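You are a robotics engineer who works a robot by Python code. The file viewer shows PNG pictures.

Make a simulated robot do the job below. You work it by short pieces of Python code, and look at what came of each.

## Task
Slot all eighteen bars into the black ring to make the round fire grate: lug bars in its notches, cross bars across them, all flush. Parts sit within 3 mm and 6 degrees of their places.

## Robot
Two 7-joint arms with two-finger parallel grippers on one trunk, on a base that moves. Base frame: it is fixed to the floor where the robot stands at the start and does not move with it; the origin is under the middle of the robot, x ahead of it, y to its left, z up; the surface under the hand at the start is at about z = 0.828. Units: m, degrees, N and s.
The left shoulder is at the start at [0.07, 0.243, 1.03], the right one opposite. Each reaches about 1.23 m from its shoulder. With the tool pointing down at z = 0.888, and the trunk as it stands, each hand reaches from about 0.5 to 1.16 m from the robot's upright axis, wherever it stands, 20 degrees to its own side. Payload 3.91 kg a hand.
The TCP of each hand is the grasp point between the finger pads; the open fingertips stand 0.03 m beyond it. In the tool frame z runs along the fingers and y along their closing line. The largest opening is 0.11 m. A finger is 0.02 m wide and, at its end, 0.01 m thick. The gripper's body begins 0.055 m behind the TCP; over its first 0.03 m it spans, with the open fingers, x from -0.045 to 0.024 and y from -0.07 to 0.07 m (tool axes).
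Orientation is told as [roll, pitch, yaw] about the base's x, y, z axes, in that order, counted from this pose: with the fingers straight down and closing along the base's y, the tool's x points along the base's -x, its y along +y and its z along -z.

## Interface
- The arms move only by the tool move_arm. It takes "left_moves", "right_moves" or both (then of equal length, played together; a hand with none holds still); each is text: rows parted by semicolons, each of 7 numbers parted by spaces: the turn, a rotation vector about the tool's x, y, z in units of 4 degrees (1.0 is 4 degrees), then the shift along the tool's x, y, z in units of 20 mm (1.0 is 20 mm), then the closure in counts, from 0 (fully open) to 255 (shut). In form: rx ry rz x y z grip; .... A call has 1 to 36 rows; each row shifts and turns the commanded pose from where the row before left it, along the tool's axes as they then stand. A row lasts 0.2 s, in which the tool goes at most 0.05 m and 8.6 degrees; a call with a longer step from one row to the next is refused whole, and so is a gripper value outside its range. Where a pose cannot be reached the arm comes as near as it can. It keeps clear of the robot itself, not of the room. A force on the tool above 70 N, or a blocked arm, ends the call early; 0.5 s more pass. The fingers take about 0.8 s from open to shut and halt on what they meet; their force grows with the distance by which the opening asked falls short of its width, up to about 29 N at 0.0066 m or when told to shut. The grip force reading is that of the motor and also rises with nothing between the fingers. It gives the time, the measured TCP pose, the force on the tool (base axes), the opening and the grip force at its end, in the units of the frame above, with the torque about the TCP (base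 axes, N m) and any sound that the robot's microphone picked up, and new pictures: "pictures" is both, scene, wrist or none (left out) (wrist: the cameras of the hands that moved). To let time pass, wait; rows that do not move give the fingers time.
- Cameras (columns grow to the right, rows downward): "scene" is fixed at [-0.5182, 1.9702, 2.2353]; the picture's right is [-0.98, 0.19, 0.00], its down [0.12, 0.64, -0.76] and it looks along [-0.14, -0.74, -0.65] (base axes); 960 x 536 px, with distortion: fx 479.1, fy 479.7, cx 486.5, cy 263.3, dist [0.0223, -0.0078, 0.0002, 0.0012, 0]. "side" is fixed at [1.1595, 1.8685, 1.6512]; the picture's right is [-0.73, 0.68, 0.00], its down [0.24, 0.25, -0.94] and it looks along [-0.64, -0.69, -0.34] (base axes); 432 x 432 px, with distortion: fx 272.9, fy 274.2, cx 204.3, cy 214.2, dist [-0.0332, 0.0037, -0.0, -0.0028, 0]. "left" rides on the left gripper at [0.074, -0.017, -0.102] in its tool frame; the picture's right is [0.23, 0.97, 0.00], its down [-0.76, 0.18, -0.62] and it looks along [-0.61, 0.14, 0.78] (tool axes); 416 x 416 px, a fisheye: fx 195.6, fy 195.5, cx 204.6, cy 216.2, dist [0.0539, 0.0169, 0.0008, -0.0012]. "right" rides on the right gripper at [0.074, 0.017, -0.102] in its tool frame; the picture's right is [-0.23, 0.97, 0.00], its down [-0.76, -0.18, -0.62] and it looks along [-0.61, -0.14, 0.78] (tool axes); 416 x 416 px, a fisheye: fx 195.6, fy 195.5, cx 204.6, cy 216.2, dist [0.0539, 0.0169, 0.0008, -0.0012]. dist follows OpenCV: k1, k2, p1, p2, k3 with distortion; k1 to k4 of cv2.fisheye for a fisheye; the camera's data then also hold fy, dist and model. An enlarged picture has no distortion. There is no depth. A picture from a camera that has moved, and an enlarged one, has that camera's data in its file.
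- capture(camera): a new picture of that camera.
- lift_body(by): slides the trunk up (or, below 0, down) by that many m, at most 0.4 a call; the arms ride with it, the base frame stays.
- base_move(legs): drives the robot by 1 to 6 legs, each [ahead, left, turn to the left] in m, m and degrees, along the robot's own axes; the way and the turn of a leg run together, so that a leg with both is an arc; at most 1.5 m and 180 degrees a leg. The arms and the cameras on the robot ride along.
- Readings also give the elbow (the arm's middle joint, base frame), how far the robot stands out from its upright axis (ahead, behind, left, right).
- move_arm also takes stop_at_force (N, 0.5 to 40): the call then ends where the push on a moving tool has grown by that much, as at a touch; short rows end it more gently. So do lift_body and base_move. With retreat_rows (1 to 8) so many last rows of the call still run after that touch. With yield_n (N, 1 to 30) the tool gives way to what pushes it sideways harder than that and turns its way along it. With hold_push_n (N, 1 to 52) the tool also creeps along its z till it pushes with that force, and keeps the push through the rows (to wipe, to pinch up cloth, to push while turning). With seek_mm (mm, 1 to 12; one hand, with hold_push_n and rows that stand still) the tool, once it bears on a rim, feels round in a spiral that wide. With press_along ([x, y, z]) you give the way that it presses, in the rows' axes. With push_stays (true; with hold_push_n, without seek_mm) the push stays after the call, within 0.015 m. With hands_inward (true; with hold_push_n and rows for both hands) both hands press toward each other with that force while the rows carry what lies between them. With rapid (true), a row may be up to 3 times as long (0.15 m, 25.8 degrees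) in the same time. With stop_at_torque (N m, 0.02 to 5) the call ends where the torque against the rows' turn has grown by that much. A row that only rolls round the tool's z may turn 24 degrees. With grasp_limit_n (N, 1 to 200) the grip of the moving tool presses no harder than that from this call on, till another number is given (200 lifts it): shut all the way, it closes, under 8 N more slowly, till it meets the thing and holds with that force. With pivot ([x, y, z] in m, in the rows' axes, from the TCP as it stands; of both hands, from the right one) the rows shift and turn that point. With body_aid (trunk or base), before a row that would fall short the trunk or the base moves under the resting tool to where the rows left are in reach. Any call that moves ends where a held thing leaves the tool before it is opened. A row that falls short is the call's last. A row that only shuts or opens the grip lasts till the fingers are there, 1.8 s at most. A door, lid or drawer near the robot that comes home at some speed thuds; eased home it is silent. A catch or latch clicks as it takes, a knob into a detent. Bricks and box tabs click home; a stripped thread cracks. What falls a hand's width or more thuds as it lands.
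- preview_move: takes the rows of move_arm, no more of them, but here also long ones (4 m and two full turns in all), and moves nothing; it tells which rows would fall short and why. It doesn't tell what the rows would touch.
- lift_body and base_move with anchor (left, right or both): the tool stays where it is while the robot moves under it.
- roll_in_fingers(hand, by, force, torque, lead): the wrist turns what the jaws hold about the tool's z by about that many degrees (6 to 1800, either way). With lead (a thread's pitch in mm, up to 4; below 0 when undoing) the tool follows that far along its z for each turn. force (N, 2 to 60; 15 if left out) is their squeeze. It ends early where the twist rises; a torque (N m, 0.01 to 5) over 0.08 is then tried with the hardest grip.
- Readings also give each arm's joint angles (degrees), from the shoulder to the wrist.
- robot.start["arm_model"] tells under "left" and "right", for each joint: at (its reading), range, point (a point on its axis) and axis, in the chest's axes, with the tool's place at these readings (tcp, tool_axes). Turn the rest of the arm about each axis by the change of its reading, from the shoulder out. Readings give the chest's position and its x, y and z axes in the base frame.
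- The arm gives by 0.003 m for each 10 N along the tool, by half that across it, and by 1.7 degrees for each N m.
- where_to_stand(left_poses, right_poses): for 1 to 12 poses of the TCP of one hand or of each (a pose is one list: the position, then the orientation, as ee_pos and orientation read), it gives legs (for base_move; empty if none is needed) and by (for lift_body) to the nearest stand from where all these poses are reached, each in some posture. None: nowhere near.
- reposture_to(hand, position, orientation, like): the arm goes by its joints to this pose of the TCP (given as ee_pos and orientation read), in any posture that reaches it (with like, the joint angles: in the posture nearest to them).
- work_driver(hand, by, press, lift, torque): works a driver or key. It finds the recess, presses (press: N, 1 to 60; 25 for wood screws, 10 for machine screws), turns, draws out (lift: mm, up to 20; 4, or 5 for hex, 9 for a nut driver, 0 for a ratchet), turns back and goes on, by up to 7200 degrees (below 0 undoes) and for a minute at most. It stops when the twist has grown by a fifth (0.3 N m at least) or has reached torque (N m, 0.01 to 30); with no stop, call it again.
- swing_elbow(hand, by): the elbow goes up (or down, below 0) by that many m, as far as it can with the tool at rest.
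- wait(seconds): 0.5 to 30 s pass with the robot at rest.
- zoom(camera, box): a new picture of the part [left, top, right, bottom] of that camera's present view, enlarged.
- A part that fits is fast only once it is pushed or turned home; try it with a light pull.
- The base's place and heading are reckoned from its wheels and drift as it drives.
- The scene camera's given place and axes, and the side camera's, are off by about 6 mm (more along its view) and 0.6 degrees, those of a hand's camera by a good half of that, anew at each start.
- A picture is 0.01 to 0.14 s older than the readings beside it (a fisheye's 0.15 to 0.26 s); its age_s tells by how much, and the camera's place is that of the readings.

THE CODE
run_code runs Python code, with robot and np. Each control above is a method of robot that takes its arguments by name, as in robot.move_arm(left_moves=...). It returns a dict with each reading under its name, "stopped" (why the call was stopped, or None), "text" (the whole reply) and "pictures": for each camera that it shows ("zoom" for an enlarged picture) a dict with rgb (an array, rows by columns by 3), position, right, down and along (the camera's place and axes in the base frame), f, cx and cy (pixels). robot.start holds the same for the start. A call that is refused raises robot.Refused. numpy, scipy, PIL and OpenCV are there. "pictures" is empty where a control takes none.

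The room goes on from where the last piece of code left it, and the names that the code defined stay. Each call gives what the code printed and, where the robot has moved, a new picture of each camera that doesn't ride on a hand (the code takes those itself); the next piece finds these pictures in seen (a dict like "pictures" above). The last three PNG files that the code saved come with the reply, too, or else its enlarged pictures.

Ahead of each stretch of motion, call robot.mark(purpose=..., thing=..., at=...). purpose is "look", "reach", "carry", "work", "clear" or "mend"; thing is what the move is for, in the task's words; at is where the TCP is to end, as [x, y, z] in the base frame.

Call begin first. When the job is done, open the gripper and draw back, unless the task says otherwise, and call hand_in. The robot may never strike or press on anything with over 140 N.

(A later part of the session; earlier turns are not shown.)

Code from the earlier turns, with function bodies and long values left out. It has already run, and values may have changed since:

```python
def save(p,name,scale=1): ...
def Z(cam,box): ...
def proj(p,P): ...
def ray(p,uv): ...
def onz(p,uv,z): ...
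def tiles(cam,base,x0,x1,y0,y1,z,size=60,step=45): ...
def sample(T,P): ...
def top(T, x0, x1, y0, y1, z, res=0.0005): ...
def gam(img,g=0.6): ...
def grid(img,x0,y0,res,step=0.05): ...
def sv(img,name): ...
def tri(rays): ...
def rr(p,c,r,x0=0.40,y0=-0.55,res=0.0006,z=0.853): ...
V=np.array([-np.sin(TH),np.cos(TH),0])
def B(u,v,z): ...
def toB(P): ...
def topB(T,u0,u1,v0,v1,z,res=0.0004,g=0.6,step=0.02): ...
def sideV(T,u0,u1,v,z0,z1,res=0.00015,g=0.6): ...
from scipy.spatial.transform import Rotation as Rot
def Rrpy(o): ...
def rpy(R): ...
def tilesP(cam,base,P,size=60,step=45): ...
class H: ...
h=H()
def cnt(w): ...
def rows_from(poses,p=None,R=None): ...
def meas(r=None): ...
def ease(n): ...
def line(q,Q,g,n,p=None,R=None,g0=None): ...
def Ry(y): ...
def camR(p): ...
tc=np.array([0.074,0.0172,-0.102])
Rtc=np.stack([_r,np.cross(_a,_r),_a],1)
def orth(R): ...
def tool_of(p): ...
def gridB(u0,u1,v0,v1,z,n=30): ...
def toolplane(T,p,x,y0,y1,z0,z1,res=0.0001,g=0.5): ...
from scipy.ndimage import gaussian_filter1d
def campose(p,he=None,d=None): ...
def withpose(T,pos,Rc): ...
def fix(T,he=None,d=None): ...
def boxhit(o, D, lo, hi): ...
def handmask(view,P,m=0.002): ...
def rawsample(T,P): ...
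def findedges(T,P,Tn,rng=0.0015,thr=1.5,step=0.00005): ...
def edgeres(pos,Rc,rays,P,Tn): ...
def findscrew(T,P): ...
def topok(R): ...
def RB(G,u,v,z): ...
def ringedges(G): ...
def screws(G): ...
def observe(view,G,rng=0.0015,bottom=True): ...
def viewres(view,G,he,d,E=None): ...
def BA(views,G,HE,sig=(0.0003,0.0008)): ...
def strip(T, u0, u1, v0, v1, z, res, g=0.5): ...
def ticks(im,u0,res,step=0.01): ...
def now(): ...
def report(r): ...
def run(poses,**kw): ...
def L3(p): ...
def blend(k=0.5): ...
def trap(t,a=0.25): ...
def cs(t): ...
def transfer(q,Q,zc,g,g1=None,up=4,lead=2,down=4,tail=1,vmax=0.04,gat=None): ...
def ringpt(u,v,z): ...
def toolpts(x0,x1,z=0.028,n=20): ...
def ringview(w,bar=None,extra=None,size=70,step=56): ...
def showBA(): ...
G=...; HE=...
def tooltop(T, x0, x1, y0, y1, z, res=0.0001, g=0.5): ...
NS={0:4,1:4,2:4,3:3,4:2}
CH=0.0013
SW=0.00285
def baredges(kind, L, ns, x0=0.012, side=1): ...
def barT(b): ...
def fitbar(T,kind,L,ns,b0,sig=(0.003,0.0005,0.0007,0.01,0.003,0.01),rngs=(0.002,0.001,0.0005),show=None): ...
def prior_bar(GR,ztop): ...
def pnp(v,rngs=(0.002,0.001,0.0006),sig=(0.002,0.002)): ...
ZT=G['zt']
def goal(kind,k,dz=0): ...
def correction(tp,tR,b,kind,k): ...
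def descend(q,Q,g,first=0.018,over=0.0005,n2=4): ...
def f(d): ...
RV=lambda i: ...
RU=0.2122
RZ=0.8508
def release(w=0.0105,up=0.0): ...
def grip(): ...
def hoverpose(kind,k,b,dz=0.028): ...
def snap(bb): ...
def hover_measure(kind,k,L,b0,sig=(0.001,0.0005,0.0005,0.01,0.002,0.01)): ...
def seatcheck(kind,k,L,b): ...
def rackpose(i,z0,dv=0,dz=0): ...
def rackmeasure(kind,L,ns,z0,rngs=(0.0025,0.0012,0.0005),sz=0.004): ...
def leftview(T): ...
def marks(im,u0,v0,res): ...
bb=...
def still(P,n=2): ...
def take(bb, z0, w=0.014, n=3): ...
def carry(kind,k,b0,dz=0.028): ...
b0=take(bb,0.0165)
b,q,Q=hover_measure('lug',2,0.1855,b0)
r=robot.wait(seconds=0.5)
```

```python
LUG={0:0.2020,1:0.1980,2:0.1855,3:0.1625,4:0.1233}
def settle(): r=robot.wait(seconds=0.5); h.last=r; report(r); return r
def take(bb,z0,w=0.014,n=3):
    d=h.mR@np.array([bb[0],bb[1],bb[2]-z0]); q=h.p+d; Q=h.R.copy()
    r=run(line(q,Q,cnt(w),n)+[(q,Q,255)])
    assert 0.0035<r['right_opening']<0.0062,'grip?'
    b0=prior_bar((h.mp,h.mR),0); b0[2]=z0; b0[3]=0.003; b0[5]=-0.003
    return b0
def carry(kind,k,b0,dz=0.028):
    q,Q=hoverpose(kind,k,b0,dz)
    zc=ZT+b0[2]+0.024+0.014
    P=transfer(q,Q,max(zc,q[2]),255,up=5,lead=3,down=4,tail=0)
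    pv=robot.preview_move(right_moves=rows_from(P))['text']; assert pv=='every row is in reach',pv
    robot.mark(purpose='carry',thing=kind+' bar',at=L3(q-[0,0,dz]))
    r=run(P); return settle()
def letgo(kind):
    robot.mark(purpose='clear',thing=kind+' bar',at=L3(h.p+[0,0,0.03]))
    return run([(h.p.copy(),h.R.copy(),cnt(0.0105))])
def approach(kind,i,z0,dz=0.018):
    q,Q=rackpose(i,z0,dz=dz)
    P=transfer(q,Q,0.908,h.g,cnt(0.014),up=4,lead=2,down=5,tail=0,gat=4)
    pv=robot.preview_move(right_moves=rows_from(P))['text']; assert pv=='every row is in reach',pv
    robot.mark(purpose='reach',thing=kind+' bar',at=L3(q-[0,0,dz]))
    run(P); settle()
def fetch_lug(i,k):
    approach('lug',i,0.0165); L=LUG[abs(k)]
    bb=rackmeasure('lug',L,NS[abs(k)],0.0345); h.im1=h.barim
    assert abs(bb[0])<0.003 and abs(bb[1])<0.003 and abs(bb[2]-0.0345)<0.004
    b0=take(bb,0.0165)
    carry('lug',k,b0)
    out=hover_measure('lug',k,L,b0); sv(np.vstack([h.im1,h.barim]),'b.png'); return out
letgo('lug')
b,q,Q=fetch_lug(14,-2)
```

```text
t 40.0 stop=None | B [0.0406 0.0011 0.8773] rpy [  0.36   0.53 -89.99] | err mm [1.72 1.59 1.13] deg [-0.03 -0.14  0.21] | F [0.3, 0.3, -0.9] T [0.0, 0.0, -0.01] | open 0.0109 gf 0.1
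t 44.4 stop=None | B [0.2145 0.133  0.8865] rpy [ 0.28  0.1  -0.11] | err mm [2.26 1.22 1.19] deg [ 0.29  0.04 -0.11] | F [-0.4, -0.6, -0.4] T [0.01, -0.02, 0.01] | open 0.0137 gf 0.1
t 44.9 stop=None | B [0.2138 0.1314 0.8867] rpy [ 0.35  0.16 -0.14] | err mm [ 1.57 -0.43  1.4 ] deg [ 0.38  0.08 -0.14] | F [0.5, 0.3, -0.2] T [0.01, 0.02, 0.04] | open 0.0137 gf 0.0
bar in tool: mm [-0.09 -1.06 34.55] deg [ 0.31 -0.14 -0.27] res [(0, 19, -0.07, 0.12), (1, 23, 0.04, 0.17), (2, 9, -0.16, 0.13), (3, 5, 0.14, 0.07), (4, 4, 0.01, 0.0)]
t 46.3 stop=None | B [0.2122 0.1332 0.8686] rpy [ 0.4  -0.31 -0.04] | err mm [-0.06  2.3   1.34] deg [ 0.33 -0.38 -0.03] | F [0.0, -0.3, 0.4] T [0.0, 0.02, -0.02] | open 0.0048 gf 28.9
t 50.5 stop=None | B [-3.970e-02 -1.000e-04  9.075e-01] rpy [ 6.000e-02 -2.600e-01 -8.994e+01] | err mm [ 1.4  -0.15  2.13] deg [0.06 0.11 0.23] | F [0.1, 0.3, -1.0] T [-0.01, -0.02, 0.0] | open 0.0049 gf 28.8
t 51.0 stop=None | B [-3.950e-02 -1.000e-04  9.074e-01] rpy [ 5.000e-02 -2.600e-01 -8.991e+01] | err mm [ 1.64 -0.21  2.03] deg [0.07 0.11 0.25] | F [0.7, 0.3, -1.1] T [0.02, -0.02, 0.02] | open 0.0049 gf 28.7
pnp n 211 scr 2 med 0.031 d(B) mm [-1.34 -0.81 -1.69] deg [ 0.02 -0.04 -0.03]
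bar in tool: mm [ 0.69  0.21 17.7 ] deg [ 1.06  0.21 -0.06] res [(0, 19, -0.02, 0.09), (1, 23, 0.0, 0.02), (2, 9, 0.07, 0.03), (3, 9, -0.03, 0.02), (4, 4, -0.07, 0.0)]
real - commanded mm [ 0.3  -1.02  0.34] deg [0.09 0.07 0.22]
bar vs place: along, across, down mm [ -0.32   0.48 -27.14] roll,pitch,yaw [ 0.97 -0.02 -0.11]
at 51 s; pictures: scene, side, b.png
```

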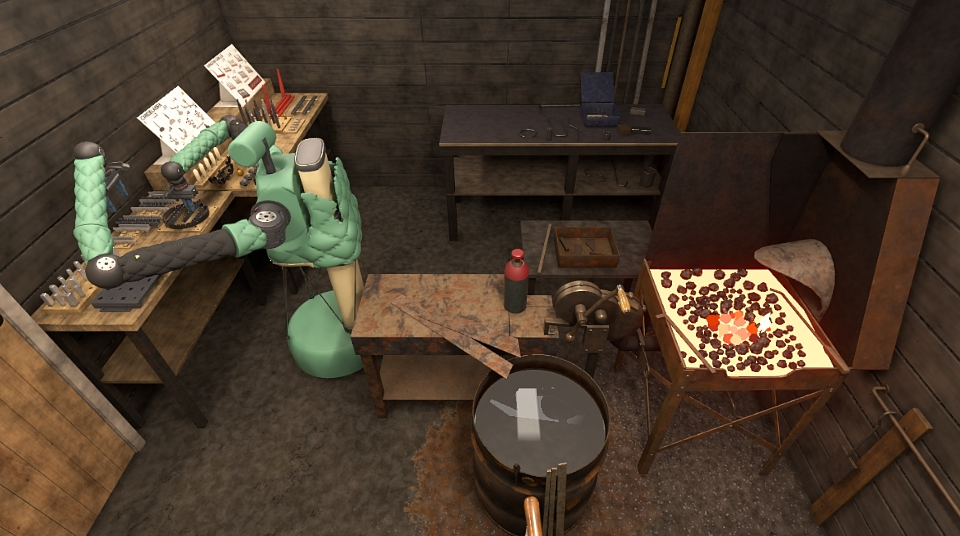

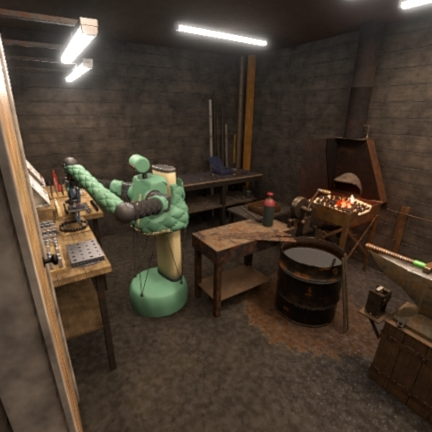

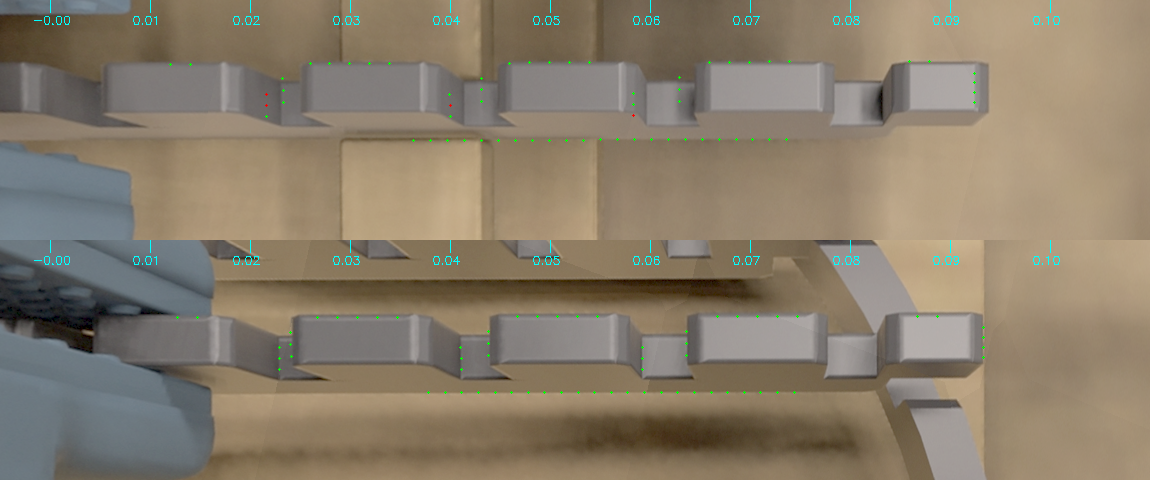

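```python
_fitbar0=fitbar
def edgescore(T,kind,L,ns,b,tags):
    Rc=Rot.from_rotvec(HE[3:]).as_matrix()@Rtc; pos=tc+HE[:3]; Tt=withpose(T,pos,Rc)
    P,Tn,tag=baredges(kind,L,ns); m=np.isin(tag,tags); t,R=barT(b); P=t+P[m]@R.T; Tn=Tn[m]@R.T
    N=np.cross(Tn,P-pos);N/=np.linalg.norm(N,axis=1)[:,None]; s=np.arange(-0.0006,0.00061,0.00005)
    prof=np.nan_to_num(rawsample(Tt,P[:,None]+N[:,None]*s[None,:,None])); prof=255*(np.maximum(prof,0)/255)**0.6
    g=np.linalg.norm(gaussian_filter1d(prof,4,axis=1,order=1,mode='nearest'),axis=2)[:,len(s)//2]
    return np.sqrt(g).mean()
def fitbar(T,kind,L,ns,b0,sig,rngs=(0.0006,0.0004),show=None,xr=0.0025,yr=0.0,zr=0.002):
    b=np.array(b0,float); best=None
    for dz in np.arange(-zr,zr+1e-9,0.0005) if zr else [0]:
        xs=np.arange(-xr,xr+1e-9,0.00015)
        sc=[edgescore(T,kind,L,ns,b+[dx,0,dz,0,0,0],[2,3,4]) for dx in xs]; i=int(np.argmax(sc))
        if best is None or sc[i]>best[0]: best=(sc[i],xs[i],dz)
    b[0]+=best[1]; b[2]+=best[2]
    if yr:
        ys=np.arange(-yr,yr+1e-9,0.0001); sc=[edgescore(T,kind,L,ns,b+[0,dy,0,0,0,0],[0,1]) for dy in ys]; b[1]+=ys[int(np.argmax(sc))]
    return _fitbar0(T,kind,L,ns,b,sig=sig,rngs=(0.0005,0.0004),show=show)
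SIGH=(0.001,0.00008,0.0007,0.001,0.002,0.001)
def inhand(b): return np.array([b[0],0,b[2],0.003,b[4],-0.0035])
def hover_measure(kind,k,L,b0,v=None,zr=0.0015):
    v=v or ringview(0.005,L); tp,tR=pnp(v); b=fitbar(v['T'],kind,L,NS[abs(k)],inhand(b0),SIGH,show='b.png',zr=zr)
    print('real - commanded mm',((toB(tp)-toB(h.p))*1000).round(2),'deg',np.degrees(Rot.from_matrix(tR@h.R.T).as_rotvec()).round(2))
    h.v=v; h.tp,h.tR=tp,tR; h.p=tp
    # hysteresis of the wrist: take half of the tilt error, all of the yaw error
    e=Rot.from_matrix(tR@h.R.T).as_rotvec(); h.R=Rot.from_rotvec(e*[0.5,0.5,0.7]).as_matrix()@h.R
    correction(tp,tR,b,kind,k); b[3]=0
    q,Q=hoverpose(kind,k,b,0); return b,q,Q
def seatcheck(kind,k,L,b):
    v=ringview(0.005,L); tp,tR=pnp(v); b2=fitbar(v['T'],kind,L,NS[abs(k)],inhand(b),SIGH,show='b.png',xr=0.0009,zr=0.001 if kind=='lug' else 0)
    print('real - commanded mm',((toB(tp)-toB(h.p))*1000).round(2),'deg',np.degrees(Rot.from_matrix(tR@h.R.T).as_rotvec()).round(2))
    correction(tp,tR,b2,kind,k); h.v=v
    t,R=barT(b2); gp,gR=goal(kind,k); return gR.T@(tp+tR@t-gp),np.degrees(Rot.from_matrix(gR.T@tR@R).as_rotvec())
def rackmeasure(kind,L,ns,z0,zr=0.0025):
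    Tg=tilesP('right',h.pic,np.vstack([toolpts(0.0,L/2+0.005,z0),toolpts(0.0,L/2+0.005,z0+0.024)]),70,56); h.Tg=Tg
    b0=prior_bar((h.mp,h.mR),0); b0[2]=z0
    return fitbar(Tg,kind,L,ns,b0,(0.003,0.003,0.001,0.002,0.002,0.01),show='b.png',xr=0.003,yr=0.003,zr=zr)
b,q,Q=hover_measure('lug',-2,0.1855,b,v=h.v)
def seat_lug(k,b,q,Q,dv=-0.0002):
    r=run(descend(q+dv*V,Q,255,over=0.0012),stop_at_force=10); settle()
    return seatcheck('lug',k,LUG[abs(k)],b)
e=seat_lug(-2,b,q,Q)
```

```text
pnp n 211 scr 2 med 0.031 d(B) mm [-1.34 -0.81 -1.69] deg [ 0.02 -0.04 -0.03]
bar in tool: mm [ 0.68 -0.03 17.81] deg [ 0.2   0.15 -0.2 ] res [(0, 19, 0.0, 0.18), (1, 23, 0.02, 0.01), (2, 9, 0.05, 0.02), (3, 9, -0.03, 0.03), (4, 4, -0.02, 0.0)]
real - commanded mm [-0. -0. -0.] deg [ 0. -0.  0.]
bar vs place: along, across, down mm [ -0.33   0.25 -27.03] roll,pitch,yaw [ 0.11 -0.09 -0.25]
t 52.8 stop=None | B [-4.030e-02 -8.000e-04  8.788e-01] rpy [ 6.000e-02  2.700e-01 -9.032e+01] | err mm [ 0.78 -0.02  1.33] deg [ 0.39 -0.14 -0.13] | F [0.1, -2.2, 2.8] T [-0.19, 0.03, 0.07] | open 0.0049 gf 29.2
t 53.3 stop=None | B [-4.020e-02 -8.000e-04  8.788e-01] rpy [ 3.000e-02  2.900e-01 -9.033e+01] | err mm [0.82 0.04 1.32] deg [ 0.42 -0.11 -0.13] | F [-0.2, -0.9, 4.1] T [0.14, -0.02, 0.08] | open 0.0049 gf 29.2
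pnp n 205 scr 2 med 0.026 d(B) mm [-0.99 -0.38 -0.16] deg [-0.03 -0.03 -0.06]
bar in tool: mm [ 0.71 -0.   17.99] deg [ 0.17  0.08 -0.19] res [(0, 19, 0.1, 0.18), (1, 23, -0.0, 0.01), (2, 9, 0.1, 0.03), (3, 9, -0.05, 0.05), (4, 4, -0.02, 0.0)]
real - commanded mm [-0.17 -0.34  1.16] deg [ 0.39 -0.14 -0.19]
bar vs place: along, across, down mm [-0.37 -0.12  0.22] roll,pitch,yaw [0.1  0.34 0.2 ]
at 53 s; pictures: scene, side, b.png
```

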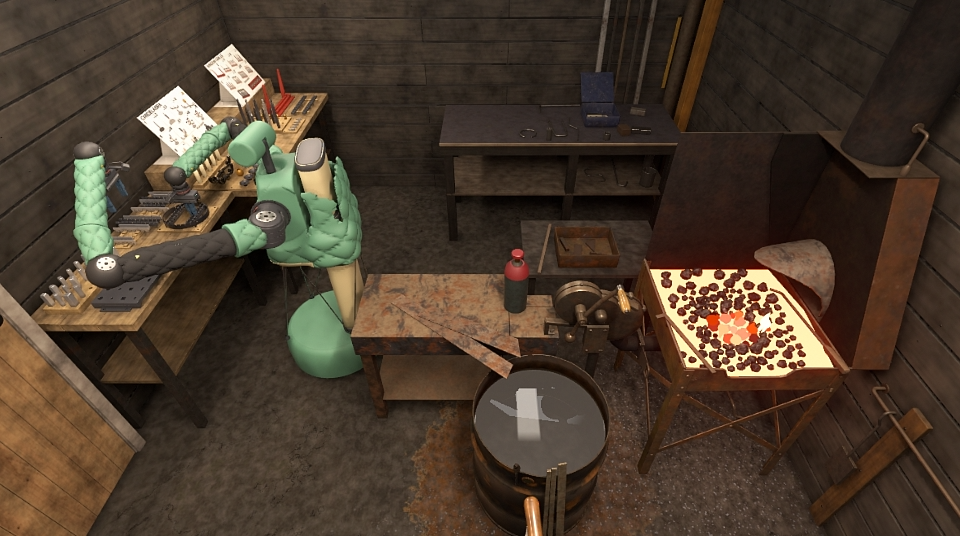

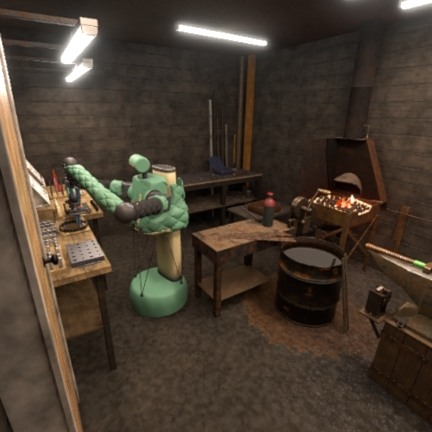

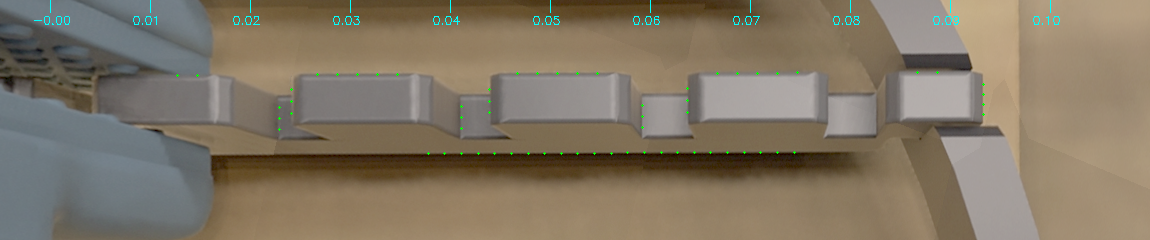

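```python
def nudge(kind,k,L,b,dv,dz=0.0008):
    robot.mark(purpose='work',thing=kind+' bar',at=L3(h.p+dv*V))
    q=h.p+dv*V+[0,0,dz]; run([(q,h.R.copy(),255)]); settle(); return seatcheck(kind,k,L,b)
e=nudge('lug',-2,LUG[2],b,0.0008)
```

```text
t 53.7 stop=None | B [-4.020e-02 -7.000e-04  8.788e-01] rpy [ 1.000e-02  3.000e-01 -9.034e+01] | err mm [ 0.87 -0.71  0.51] deg [ 0.44 -0.1  -0.14] | F [-0.8, -1.1, 1.6] T [0.17, -0.03, 0.06] | open 0.0049 gf 29.1
t 54.2 stop=None | B [-4.010e-02 -6.000e-04  8.788e-01] rpy [  0.     0.31 -90.38] | err mm [ 0.98 -0.54  0.49] deg [ 0.45 -0.09 -0.18] | F [0.9, 1.0, 1.9] T [0.04, -0.02, 0.13] | open 0.0049 gf 29.3
pnp n 204 scr 2 med 0.025 d(B) mm [-1.   -0.36 -0.14] deg [-0.02 -0.03 -0.06]
bar in tool: mm [7.100e-01 1.000e-02 1.802e+01] deg [ 0.17  0.06 -0.17] res [(0, 19, -0.15, 0.17), (1, 23, 0.0, 0.01), (2, 9, 0.1, 0.04), (3, 9, -0.05, 0.06), (4, 4, -0.01, 0.0)]
real - commanded mm [-0.02 -0.91  0.36] deg [ 0.43 -0.12 -0.24]
bar vs place: along, across, down mm [-0.13  0.04  0.25] roll,pitch,yaw [0.14 0.36 0.27]
at 54 s; pictures: scene, side, b.png
```

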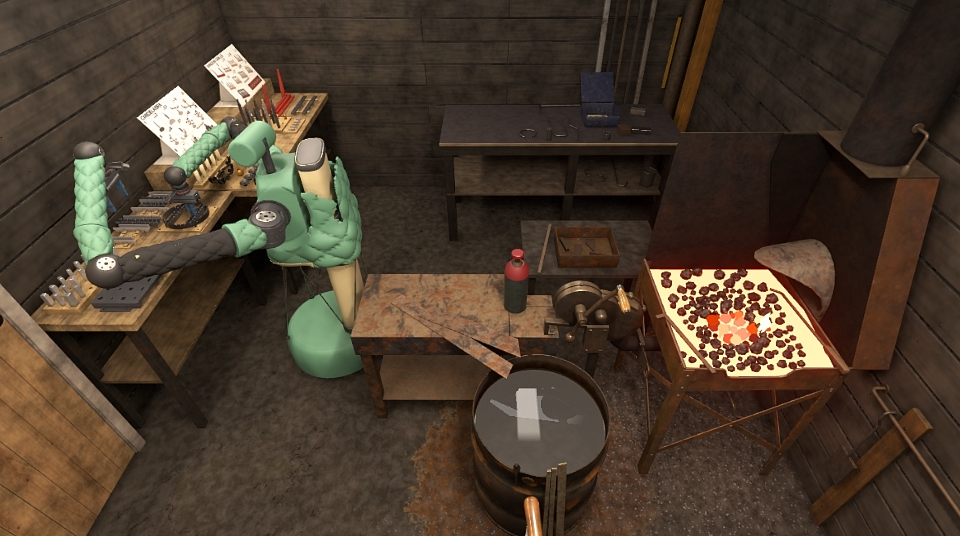

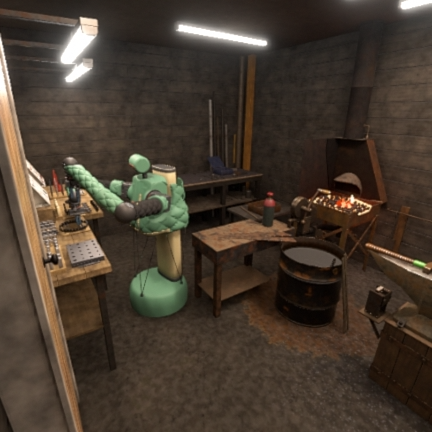

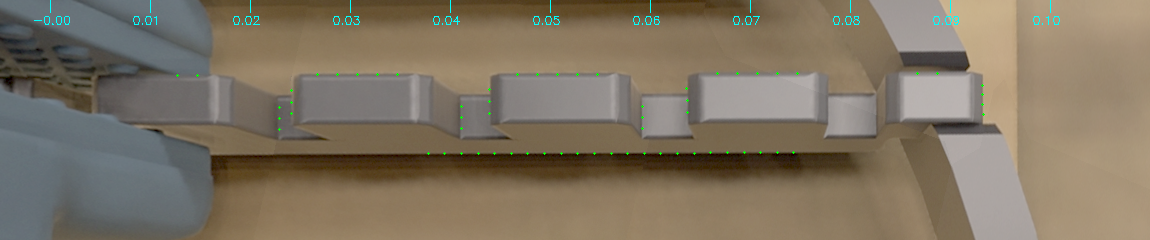

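```python
e=nudge('lug',-2,LUG[2],b,0.0005,0.0002)
h.p=h.p-0.0006*V
letgo('lug')
b,q,Q=fetch_lug(11,0)
```

```text
t 54.6 stop=None | B [-4.010e-02  7.000e-04  8.797e-01] rpy [  0.     0.16 -90.43] | err mm [0.92 0.23 1.19] deg [ 0.3  -0.06 -0.23] | F [-0.5, -0.4, 2.8] T [-0.22, 0.04, 0.02] | open 0.0049 gf 28.9
t 55.1 stop=None | B [-4.010e-02  7.000e-04  8.797e-01] rpy [ 1.000e-02  1.500e-01 -9.044e+01] | err mm [0.93 0.22 1.2 ] deg [ 0.29 -0.07 -0.24] | F [-0.4, -1.1, 0.9] T [-0.11, 0.05, 0.01] | open 0.0049 gf 28.9
pnp n 204 scr 2 med 0.028 d(B) mm [-0.93 -0.47 -1.04] deg [ 0.05 -0.02 -0.07]
bar in tool: mm [ 0.71  0.02 18.04] deg [ 0.17  0.06 -0.17] res [(0, 19, -0.15, 0.18), (1, 23, -0.0, 0.01), (2, 9, 0.1, 0.04), (3, 9, -0.06, 0.06), (4, 4, -0.01, 0.0)]
real - commanded mm [ 0.01 -0.25  0.16] deg [ 0.33 -0.09 -0.31]
bar vs place: along, across, down mm [0.99 0.07 0.26] roll,pitch,yaw [0.15 0.26 0.35]
t 56.2 stop=None | B [-0.0387  0.0016  0.8789] rpy [-7.000e-02 -1.700e-01 -9.041e+01] | err mm [2.35 1.76 0.44] deg [-0.01  0.07 -0.21] | F [0.4, -0.2, 0.7] T [0.0, 0.0, -0.02] | open 0.0109 gf 0.0
t 59.8 stop=None | B [0.214  0.0632 0.8864] rpy [ 0.21  0.16 -0.14] | err mm [1.8  3.4  1.14] deg [ 0.24  0.11 -0.14] | F [0.3, -0.6, 0.3] T [0.01, -0.03, 0.0] | open 0.0136 gf 0.0
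t 60.3 stop=None | B [0.214  0.0629 0.8862] rpy [ 0.22  0.09 -0.22] | err mm [1.84 3.11 0.92] deg [ 0.24  0.04 -0.22] | F [-0.6, -0.2, 0.0] T [0.01, -0.01, 0.02] | open 0.0136 gf 0.1
bar in tool: mm [ 0.83 -2.51 34.71] deg [ 0.31 -0.12 -0.28] res [(0, 23, -0.09, 0.05), (1, 27, 0.07, 0.03), (2, 9, 0.07, 0.1), (3, 9, -0.06, 0.04), (4, 4, 0.21, 0.1)]
t 61.7 stop=None | B [0.2142 0.059  0.868 ] rpy [ 0.25 -0.28 -0.32] | err mm [2.87 1.6  0.91] deg [ 0.19 -0.33 -0.32] | F [-0.3, 0.3, -0.2] T [-0.01, -0.01, 0.0] | open 0.0047 gf 29.2
t 65.7 stop=None | B [1.000e-04 2.900e-03 9.055e-01] rpy [ 5.000e-02 -3.100e-01 -9.031e+01] | err mm [1.2  2.77 0.09] deg [-0.    0.12 -0.15] | F [-0.6, 0.0, -1.7] T [0.05, -0.04, 0.01] | open 0.0047 gf 29.3
t 66.2 stop=None | B [1.000e-04 2.900e-03 9.056e-01] rpy [ 5.000e-02 -3.000e-01 -9.026e+01] | err mm [1.26 2.77 0.18] deg [ 0.01  0.12 -0.1 ] | F [0.3, 0.3, -0.6] T [-0.01, 0.0, -0.04] | open 0.0047 gf 28.6
pnp n 224 scr 2 med 0.031 d(B) mm [-1.88 -2.01 -1.07] deg [ 0.01 -0.02 -0.09]
bar in tool: mm [ 0.52 -0.02 15.84] deg [ 0.17  0.22 -0.19] res [(0, 23, 0.03, 0.17), (1, 27, -0.0, 0.01), (2, 9, 0.05, 0.03), (3, 9, -0.04, 0.02), (4, 4, -0.01, 0.0)]
real - commanded mm [-0.63  0.76 -0.89] deg [ 0.01  0.1  -0.19]
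bar vs place: along, across, down mm [  1.28  -0.67 -27.77] roll,pitch,yaw [ 0.1  -0.06  0.17]
at 66 s; pictures: scene, side, b.png
```

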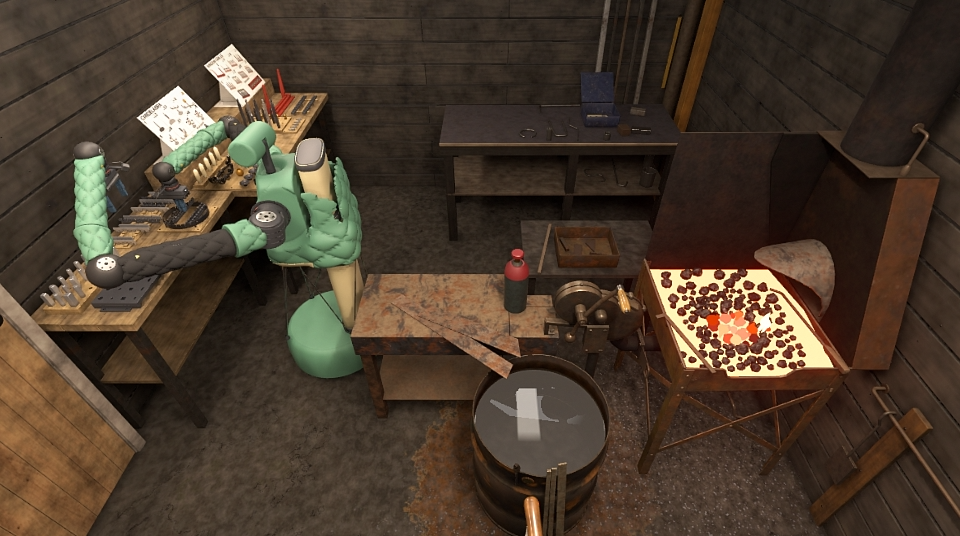

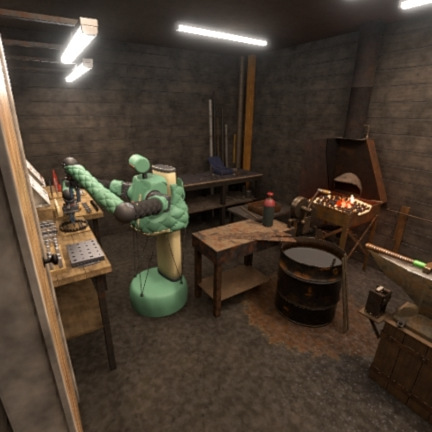

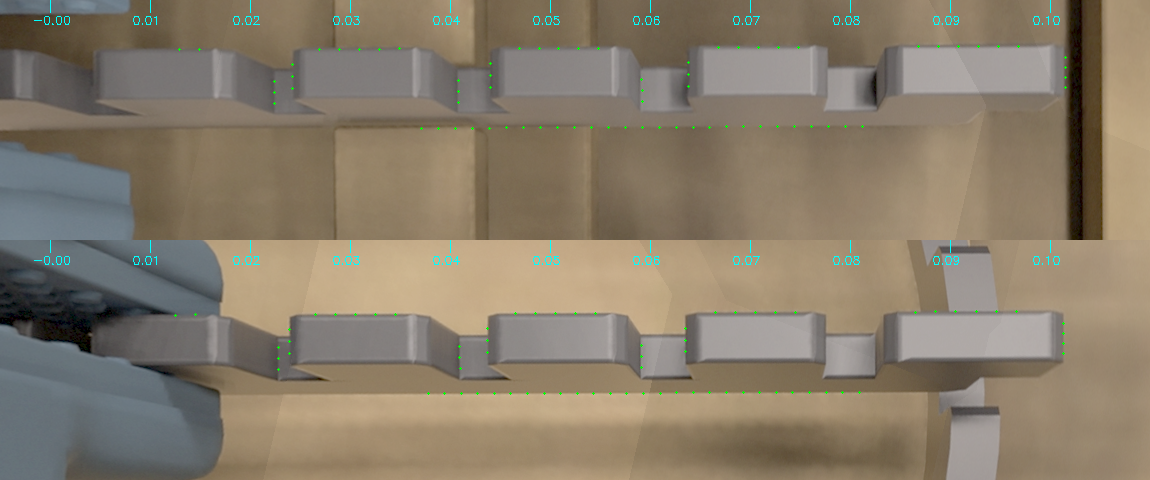

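```python
def along_of(T,k,view=None):
    # lengthwise offset of a seated lug bar, from the tooth edges that face away from the camera
    o=T[0]['position']; ob=toB(o); ns=NS[abs(k)]; ds=np.arange(-0.002,0.002,0.00005); P=[]
    for j in range(-ns,ns+1):
        vv=0.02*j+SW; dv=ob[1]-vv
        if dv>0.004 and dv/(ob[2]-ZT)<0.85:
            for du in (-0.001,0,0.001): P.append(RB(G,0.02*k+du,vv,ZT-CH))
    P=np.array(P)
    if view is not None: P=P[handmask(view,P)]
    if len(P)==0: return None
    s=np.arange(-0.003,0.003,0.00005); prof=rawsample(T,P[:,None]+V*s[None,:,None]); ok=~np.isnan(prof).any((1,2))
    if ok.sum()==0: return None
    prof=255*(np.maximum(prof[ok],0)/255)**0.6
    g=np.sqrt(np.linalg.norm(gaussian_filter1d(prof,3,axis=1,order=1,mode='nearest'),axis=2)).mean(0)
    pk=[i for i in range(1,len(s)-1) if g[i]>g[i-1] and g[i]>=g[i+1]]; pk.sort(key=lambda i:-g[i])
    return [(round(s[i]*1000,2),round(float(g[i]),2)) for i in pk[:2]],int(ok.sum())
Tx=tilesP('right',h.pic,gridB(-0.065,0.065,0.0,0.08,ZT,8),70,56)
FF=fix(h.v['T']+Tx,None,h.v['d'])
for k in (-3,-2,2,3): print(k,along_of(FF,k,h.v))
sv(marks(topB(FF,-0.10,0.10,-0.04,0.11,ZT-CH,0.00016,0.5),-0.10,-0.04,0.00016),'ring.png')
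e=seat_lug(0,b,q,Q,dv=0.0006)
```

```text
-3 ([(np.float64(0.6), 2.29), (np.float64(1.4), 2.09)], 18)
-2 ([(np.float64(2.1), 2.53), (np.float64(1.15), 1.97)], 12)
2 ([(np.float64(0.55), 2.06), (np.float64(1.55), 1.23)], 18)
3 ([(np.float64(0.2), 1.45), (np.float64(1.2), 1.26)], 18)
t 68.3 stop=None | B [1.800e-03 6.000e-04 8.778e-01] rpy [ 1.00e-02 -2.40e-01 -9.01e+01] | err mm [2.8  0.41 2.27] deg [-0.02 -0.    0.08] | F [-0.9, -0.2, 0.4] T [-0.01, 0.05, -0.03] | open 0.0047 gf 29.0
t 68.8 stop=None | B [1.800e-03 7.000e-04 8.778e-01] rpy [ 1.000e-02 -2.400e-01 -9.011e+01] | err mm [2.88 0.52 2.27] deg [-0.02 -0.    0.07] | F [-0.4, -0.9, 2.3] T [-0.16, 0.05, -0.01] | open 0.0047 gf 28.9
pnp n 201 scr 2 med 0.029 d(B) mm [-2.92 -0.65 -1.01] deg [ 0.01 -0.03 -0.04]
bar in tool: mm [ 5.300e-01 -1.000e-02  1.589e+01] deg [ 0.18  0.13 -0.13] res [(0, 23, -0.06, 0.17), (1, 27, -0.02, 0.09), (2, 9, 0.03, 0.03), (3, 9, -0.03, 0.02), (4, 4, -0.01, 0.0)]
real - commanded mm [-0.04 -0.13  1.26] deg [-0.01 -0.04  0.03]
bar vs place: along, across, down mm [ 0.48 -0.03 -0.01] roll,pitch,yaw [ 0.14 -0.09  0.02]
at 69 s; pictures: scene, side, ring.png, b.png
```

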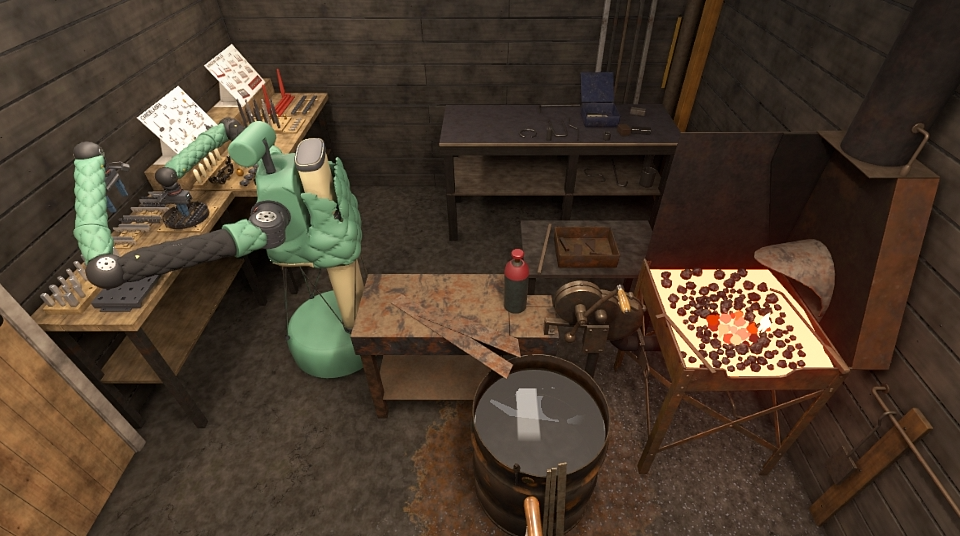

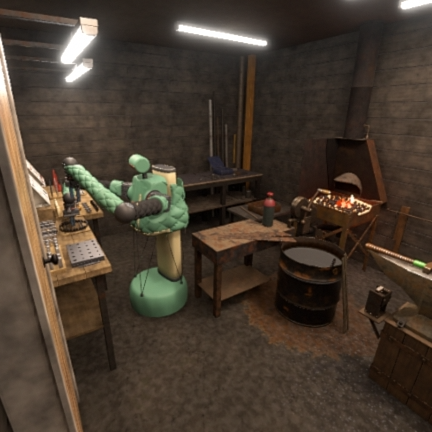

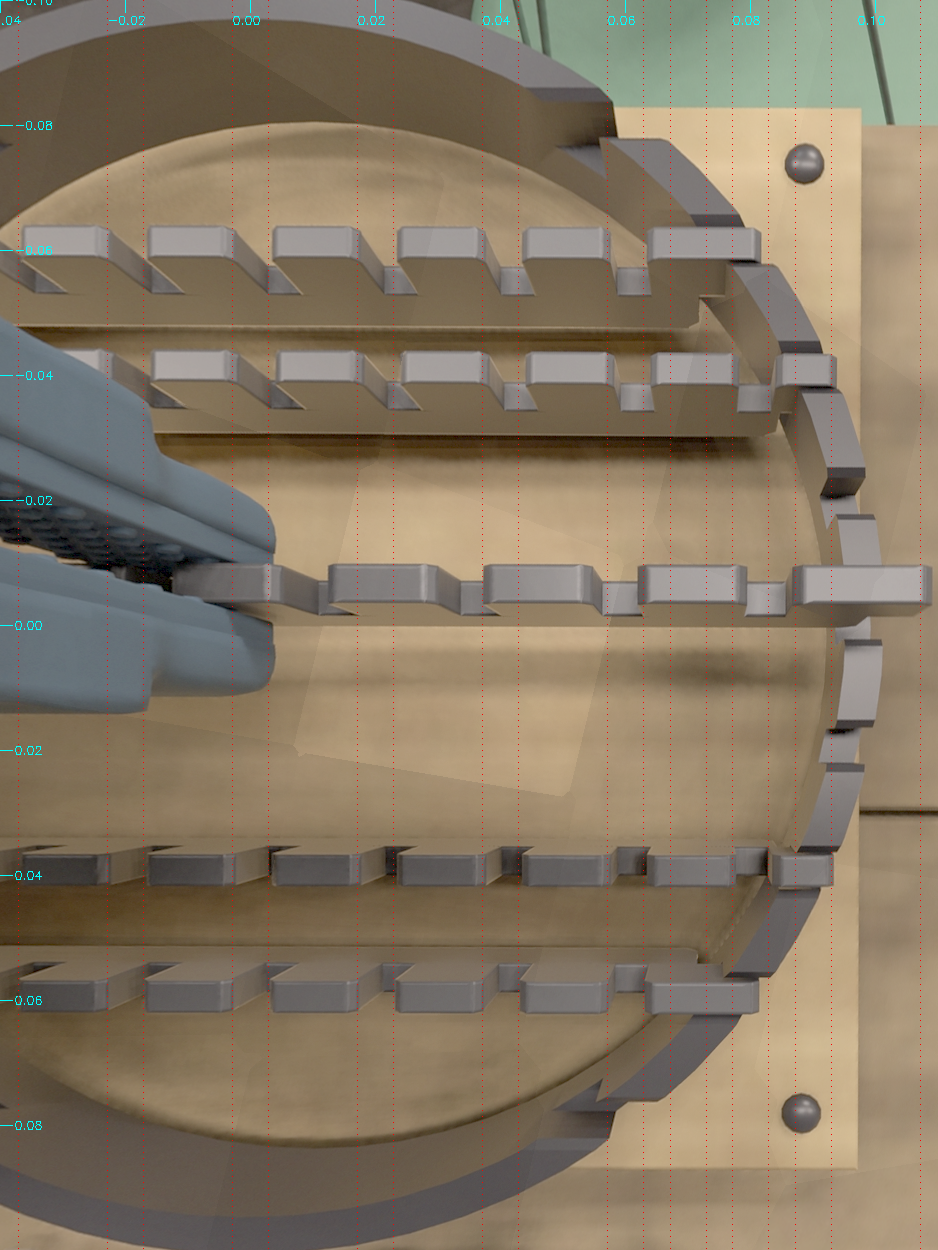

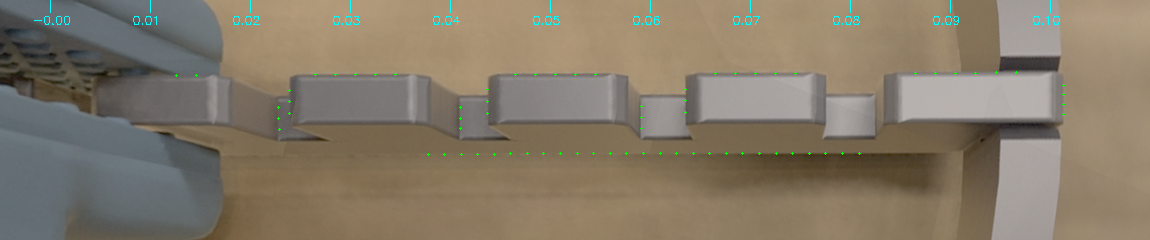

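```python
def sane(b,q,kind,k):
    d=toB(q)-toB(h.p); assert abs(d[0])<0.003 and abs(d[1])<0.003 and -0.032<d[2]<-0.022,d
letgo('lug')
b,q,Q=fetch_lug(10,1); im2=h.barim; im1=h.im1
sane(b,q,'lug',1)
e=seat_lug(1,b,q,Q,dv=0.0005); sv(np.vstack([im1,im2,h.barim]),'b.png')
```

```text
t 69.8 stop=None | B [2.400e-03 8.000e-04 8.766e-01] rpy [-2.000e-02 -1.600e-01 -9.015e+01] | err mm [3.41 0.6  1.07] deg [0.07 0.   0.03] | F [0.2, -0.3, -0.7] T [-0.01, 0.03, 0.0] | open 0.0108 gf 0.2
t 74.4 stop=None | B [0.2152 0.0365 0.8871] rpy [ 0.3   0.15 -0.01] | err mm [2.97 0.65 1.82] deg [ 0.33  0.09 -0.01] | F [-0.5, 0.6, -0.3] T [-0.01, -0.01, -0.01] | open 0.0140 gf 0.1
t 74.9 stop=None | B [0.2151 0.0364 0.8871] rpy [ 0.3   0.14 -0.01] | err mm [2.88 0.63 1.83] deg [ 0.32  0.08 -0.01] | F [-0.1, -0.4, -0.3] T [0.02, -0.02, -0.01] | open 0.0140 gf 0.0
bar in tool: mm [ 3.21 -1.86 32.24] deg [ 0.01 -0.15 -0.02] res [(0, 22, -0.0, 0.05), (1, 15, 0.02, 0.11), (2, 9, 0.02, 0.18), (3, 5, -0.07, 0.14), (4, 4, 0.03, 0.01)]
Traceback (most recent call last):
  File "code40", line 5, in <module>
    b,q,Q=fetch_lug(10,1); im2=h.barim; im1=h.im1
          ~~~~~~~~~^^^^^^
  File "code35", line 29, in fetch_lug
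    assert abs(bb[0])<0.003 and abs(bb[1])<0.003 and abs(bb[2]-0.0345)<0.004
           ^^^^^^^^^^^^^^^^^^^^^^^^^^^^^^^^^^^^^^^^^^^^^^^^^^^^^^^^^^^^^^^^^
AssertionError
at 75 s; pictures: scene, side, b.png
```

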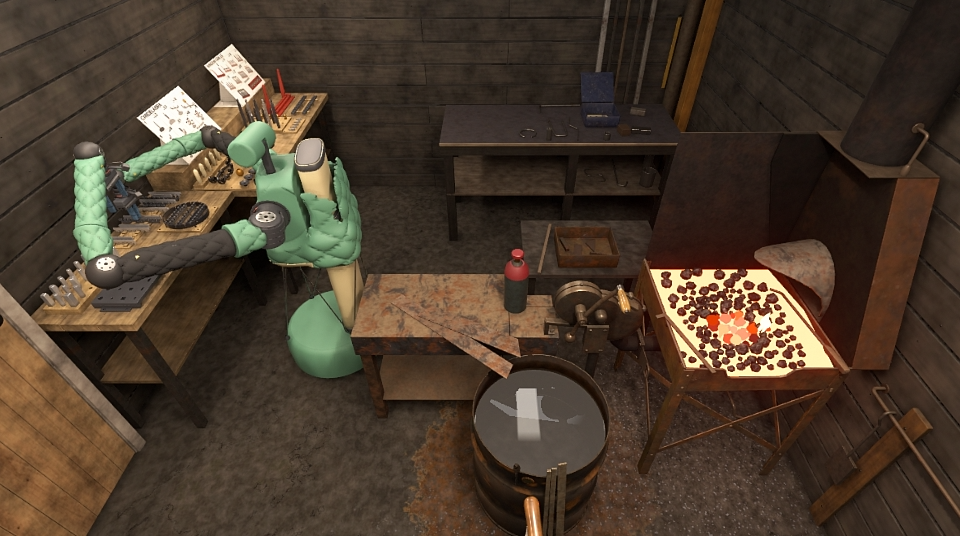

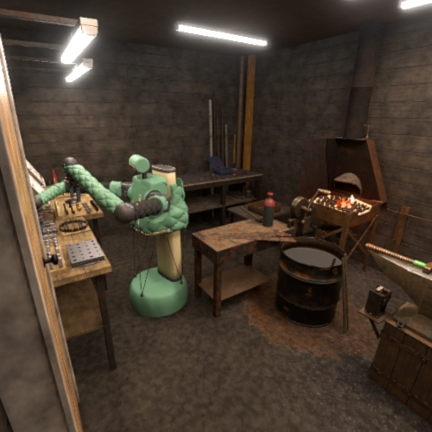

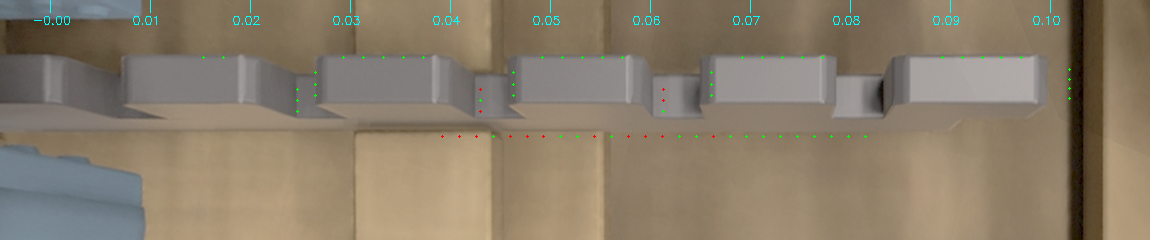

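```python
def edgescore(T,kind,L,ns,b,tags):
    Rc=Rot.from_rotvec(HE[3:]).as_matrix()@Rtc; pos=tc+HE[:3]; Tt=withpose(T,pos,Rc)
    P,Tn,tag=baredges(kind,L,ns); m=np.isin(tag,tags); P=P[m];Tn=Tn[m]
    if kind=='lug' and 2 in tags:
        ex=[]
        for k in range(1,min(ns,4)+1):
            ex+=[(k*0.02+SW+CH,0,0),(k*0.02-SW,0,CH),(k*0.02-SW-CH,0,0)]
            if k==4: ex+=[(k*0.02+SW,0,CH),(k*0.02+SW,0,0.012)]
        ex+=[(SW,0,CH)] if b[2]>0.03 else []
        P=np.vstack([P[::3],ex]);Tn=np.tile([0,1.,0],(len(P),1))
    t,R=barT(b); P=t+P@R.T; Tn=Tn@R.T
    N=np.cross(Tn,P-pos);N/=np.linalg.norm(N,axis=1)[:,None]; s=np.arange(-0.0006,0.00061,0.00005)
    prof=np.nan_to_num(np.mean([rawsample(Tt,P[:,None]+Tn[:,None]*a+N[:,None]*s[None,:,None]) for a in (-0.0007,0.0007)],0)); prof=255*(np.maximum(prof,0)/255)**0.6
    g=np.linalg.norm(gaussian_filter1d(prof,3,axis=1,order=1,mode='nearest'),axis=2)[:,len(s)//2-2:len(s)//2+3].max(1)
    return np.sqrt(np.minimum(g,2.5)).mean()
b0=prior_bar((h.mp,h.mR),0); b0[2]=0.0345; b0[1]=-0.0015
bb=fitbar(h.Tg,'lug',LUG[1],4,b0,(0.003,0.003,0.001,0.002,0.002,0.01),show='b.png',xr=0.003,yr=0.003,zr=0.003)
```

```text
bar in tool: mm [ 1.78 -2.67 36.16] deg [ 0.32 -0.19 -0.06] res [(0, 22, -0.13, 0.05), (1, 26, 0.08, 0.04), (2, 9, 0.09, 0.12), (3, 9, -0.06, 0.01), (4, 4, 0.04, 0.01)]
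at 75 s; pictures: b.png
```

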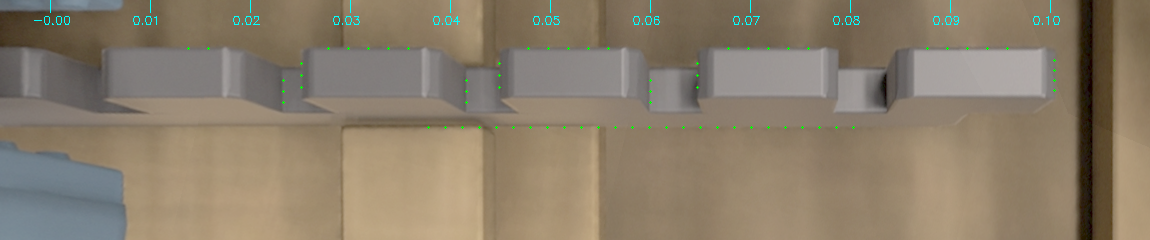

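```python
BIAS=np.array([-0.001,-0.0018,-0.0006])
def rackpose(i,z0,dz=0): return B(RU+BIAS[0],RV(i)+BIAS[1],RZ+z0+dz+BIAS[2]),Ry(0)
def finish_lug(bb,k,dv=0.0005):
    L=LUG[abs(k)]; im1=h.barim
    assert abs(bb[0])<0.003 and abs(bb[1])<0.003 and abs(bb[2]-0.0345)<0.003
    b0=take(bb,0.0165); carry('lug',k,b0)
    b,q,Q=hover_measure('lug',k,L,b0); im2=h.barim; sv(np.vstack([im1,im2]),'b.png'); h.bqQ=(b,q,Q)
    sane(b,q,'lug',k)
    e=seat_lug(k,b,q,Q,dv=dv); sv(np.vstack([im1,im2,h.barim]),'b.png'); return b,e
b,e=finish_lug(bb,1)
```

```text
t 76.4 stop=None | B [0.2122 0.0353 0.8661] rpy [0.36 0.17 0.05] | err mm [1.78 2.1  0.45] deg [0.39 0.09 0.05] | F [-0.9, -0.5, -1.0] T [-0.06, -0.03, -0.01] | open 0.0050 gf 28.6
t 80.3 stop=None | B [0.0204 0.0021 0.907 ] rpy [  0.21   0.45 -89.9 ] | err mm [1.56 2.13 1.57] deg [ 0.27 -0.09  0.27] | F [-0.1, 0.3, -1.1] T [0.0, 0.01, -0.01] | open 0.0050 gf 29.3
t 80.8 stop=None | B [0.0204 0.0021 0.9072] rpy [  0.21   0.46 -89.83] | err mm [1.55 2.11 1.76] deg [ 0.28 -0.1   0.33] | F [1.0, 0.1, -0.9] T [-0.06, 0.02, -0.03] | open 0.0050 gf 29.2
pnp n 223 scr 2 med 0.031 d(B) mm [-1.02 -1.83 -0.88] deg [-0.01 -0.1  -0.07]
bar in tool: mm [-1.000e-02  2.000e-02  1.545e+01] deg [ 0.23 -0.22 -0.19] res [(0, 22, -0.27, 0.12), (1, 26, 0.05, 0.03), (2, 9, 0.03, 0.02), (3, 9, -0.04, 0.03), (4, 4, 0.02, 0.01)]
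real - commanded mm [0.54 0.27 0.88] deg [ 0.27 -0.2   0.27]
bar vs place: along, across, down mm [  0.34   0.6  -29.93] roll,pitch,yaw [-0.08  0.25 -0.29]
t 82.6 stop=None | B [0.0208 0.0009 0.8761] rpy [  0.27   0.48 -90.24] | err mm [1.88 0.39 0.97] deg [ 0.2  -0.31 -0.06] | F [-0.3, -2.1, 1.9] T [0.24, 0.0, 0.04] | open 0.0050 gf 29.0
t 83.1 stop=None | B [0.0208 0.0009 0.8761] rpy [  0.23   0.47 -90.22] | err mm [1.93 0.4  0.98] deg [ 0.2  -0.27 -0.04] | F [-1.9, -2.6, 2.7] T [-0.09, 0.07, 0.0] | open 0.0050 gf 29.1
pnp n 200 scr 2 med 0.032 d(B) mm [-2.17 -0.21  0.21] deg [-0.03  0.01 -0.04]
bar in tool: mm [-1.000e-02  7.000e-02  1.571e+01] deg [ 0.23 -0.32 -0.16] res [(0, 22, -0.15, 0.09), (1, 26, 0.04, 0.01), (2, 9, 0.06, 0.03), (3, 9, -0.05, 0.06), (4, 4, 0.02, 0.01)]
real - commanded mm [-0.24  0.19  1.19] deg [ 0.18 -0.27 -0.08]
bar vs place: along, across, down mm [ 0.76 -0.13  0.27] roll,pitch,yaw [0.01 0.13 0.12]
at 83 s; pictures: scene, side, b.png
```

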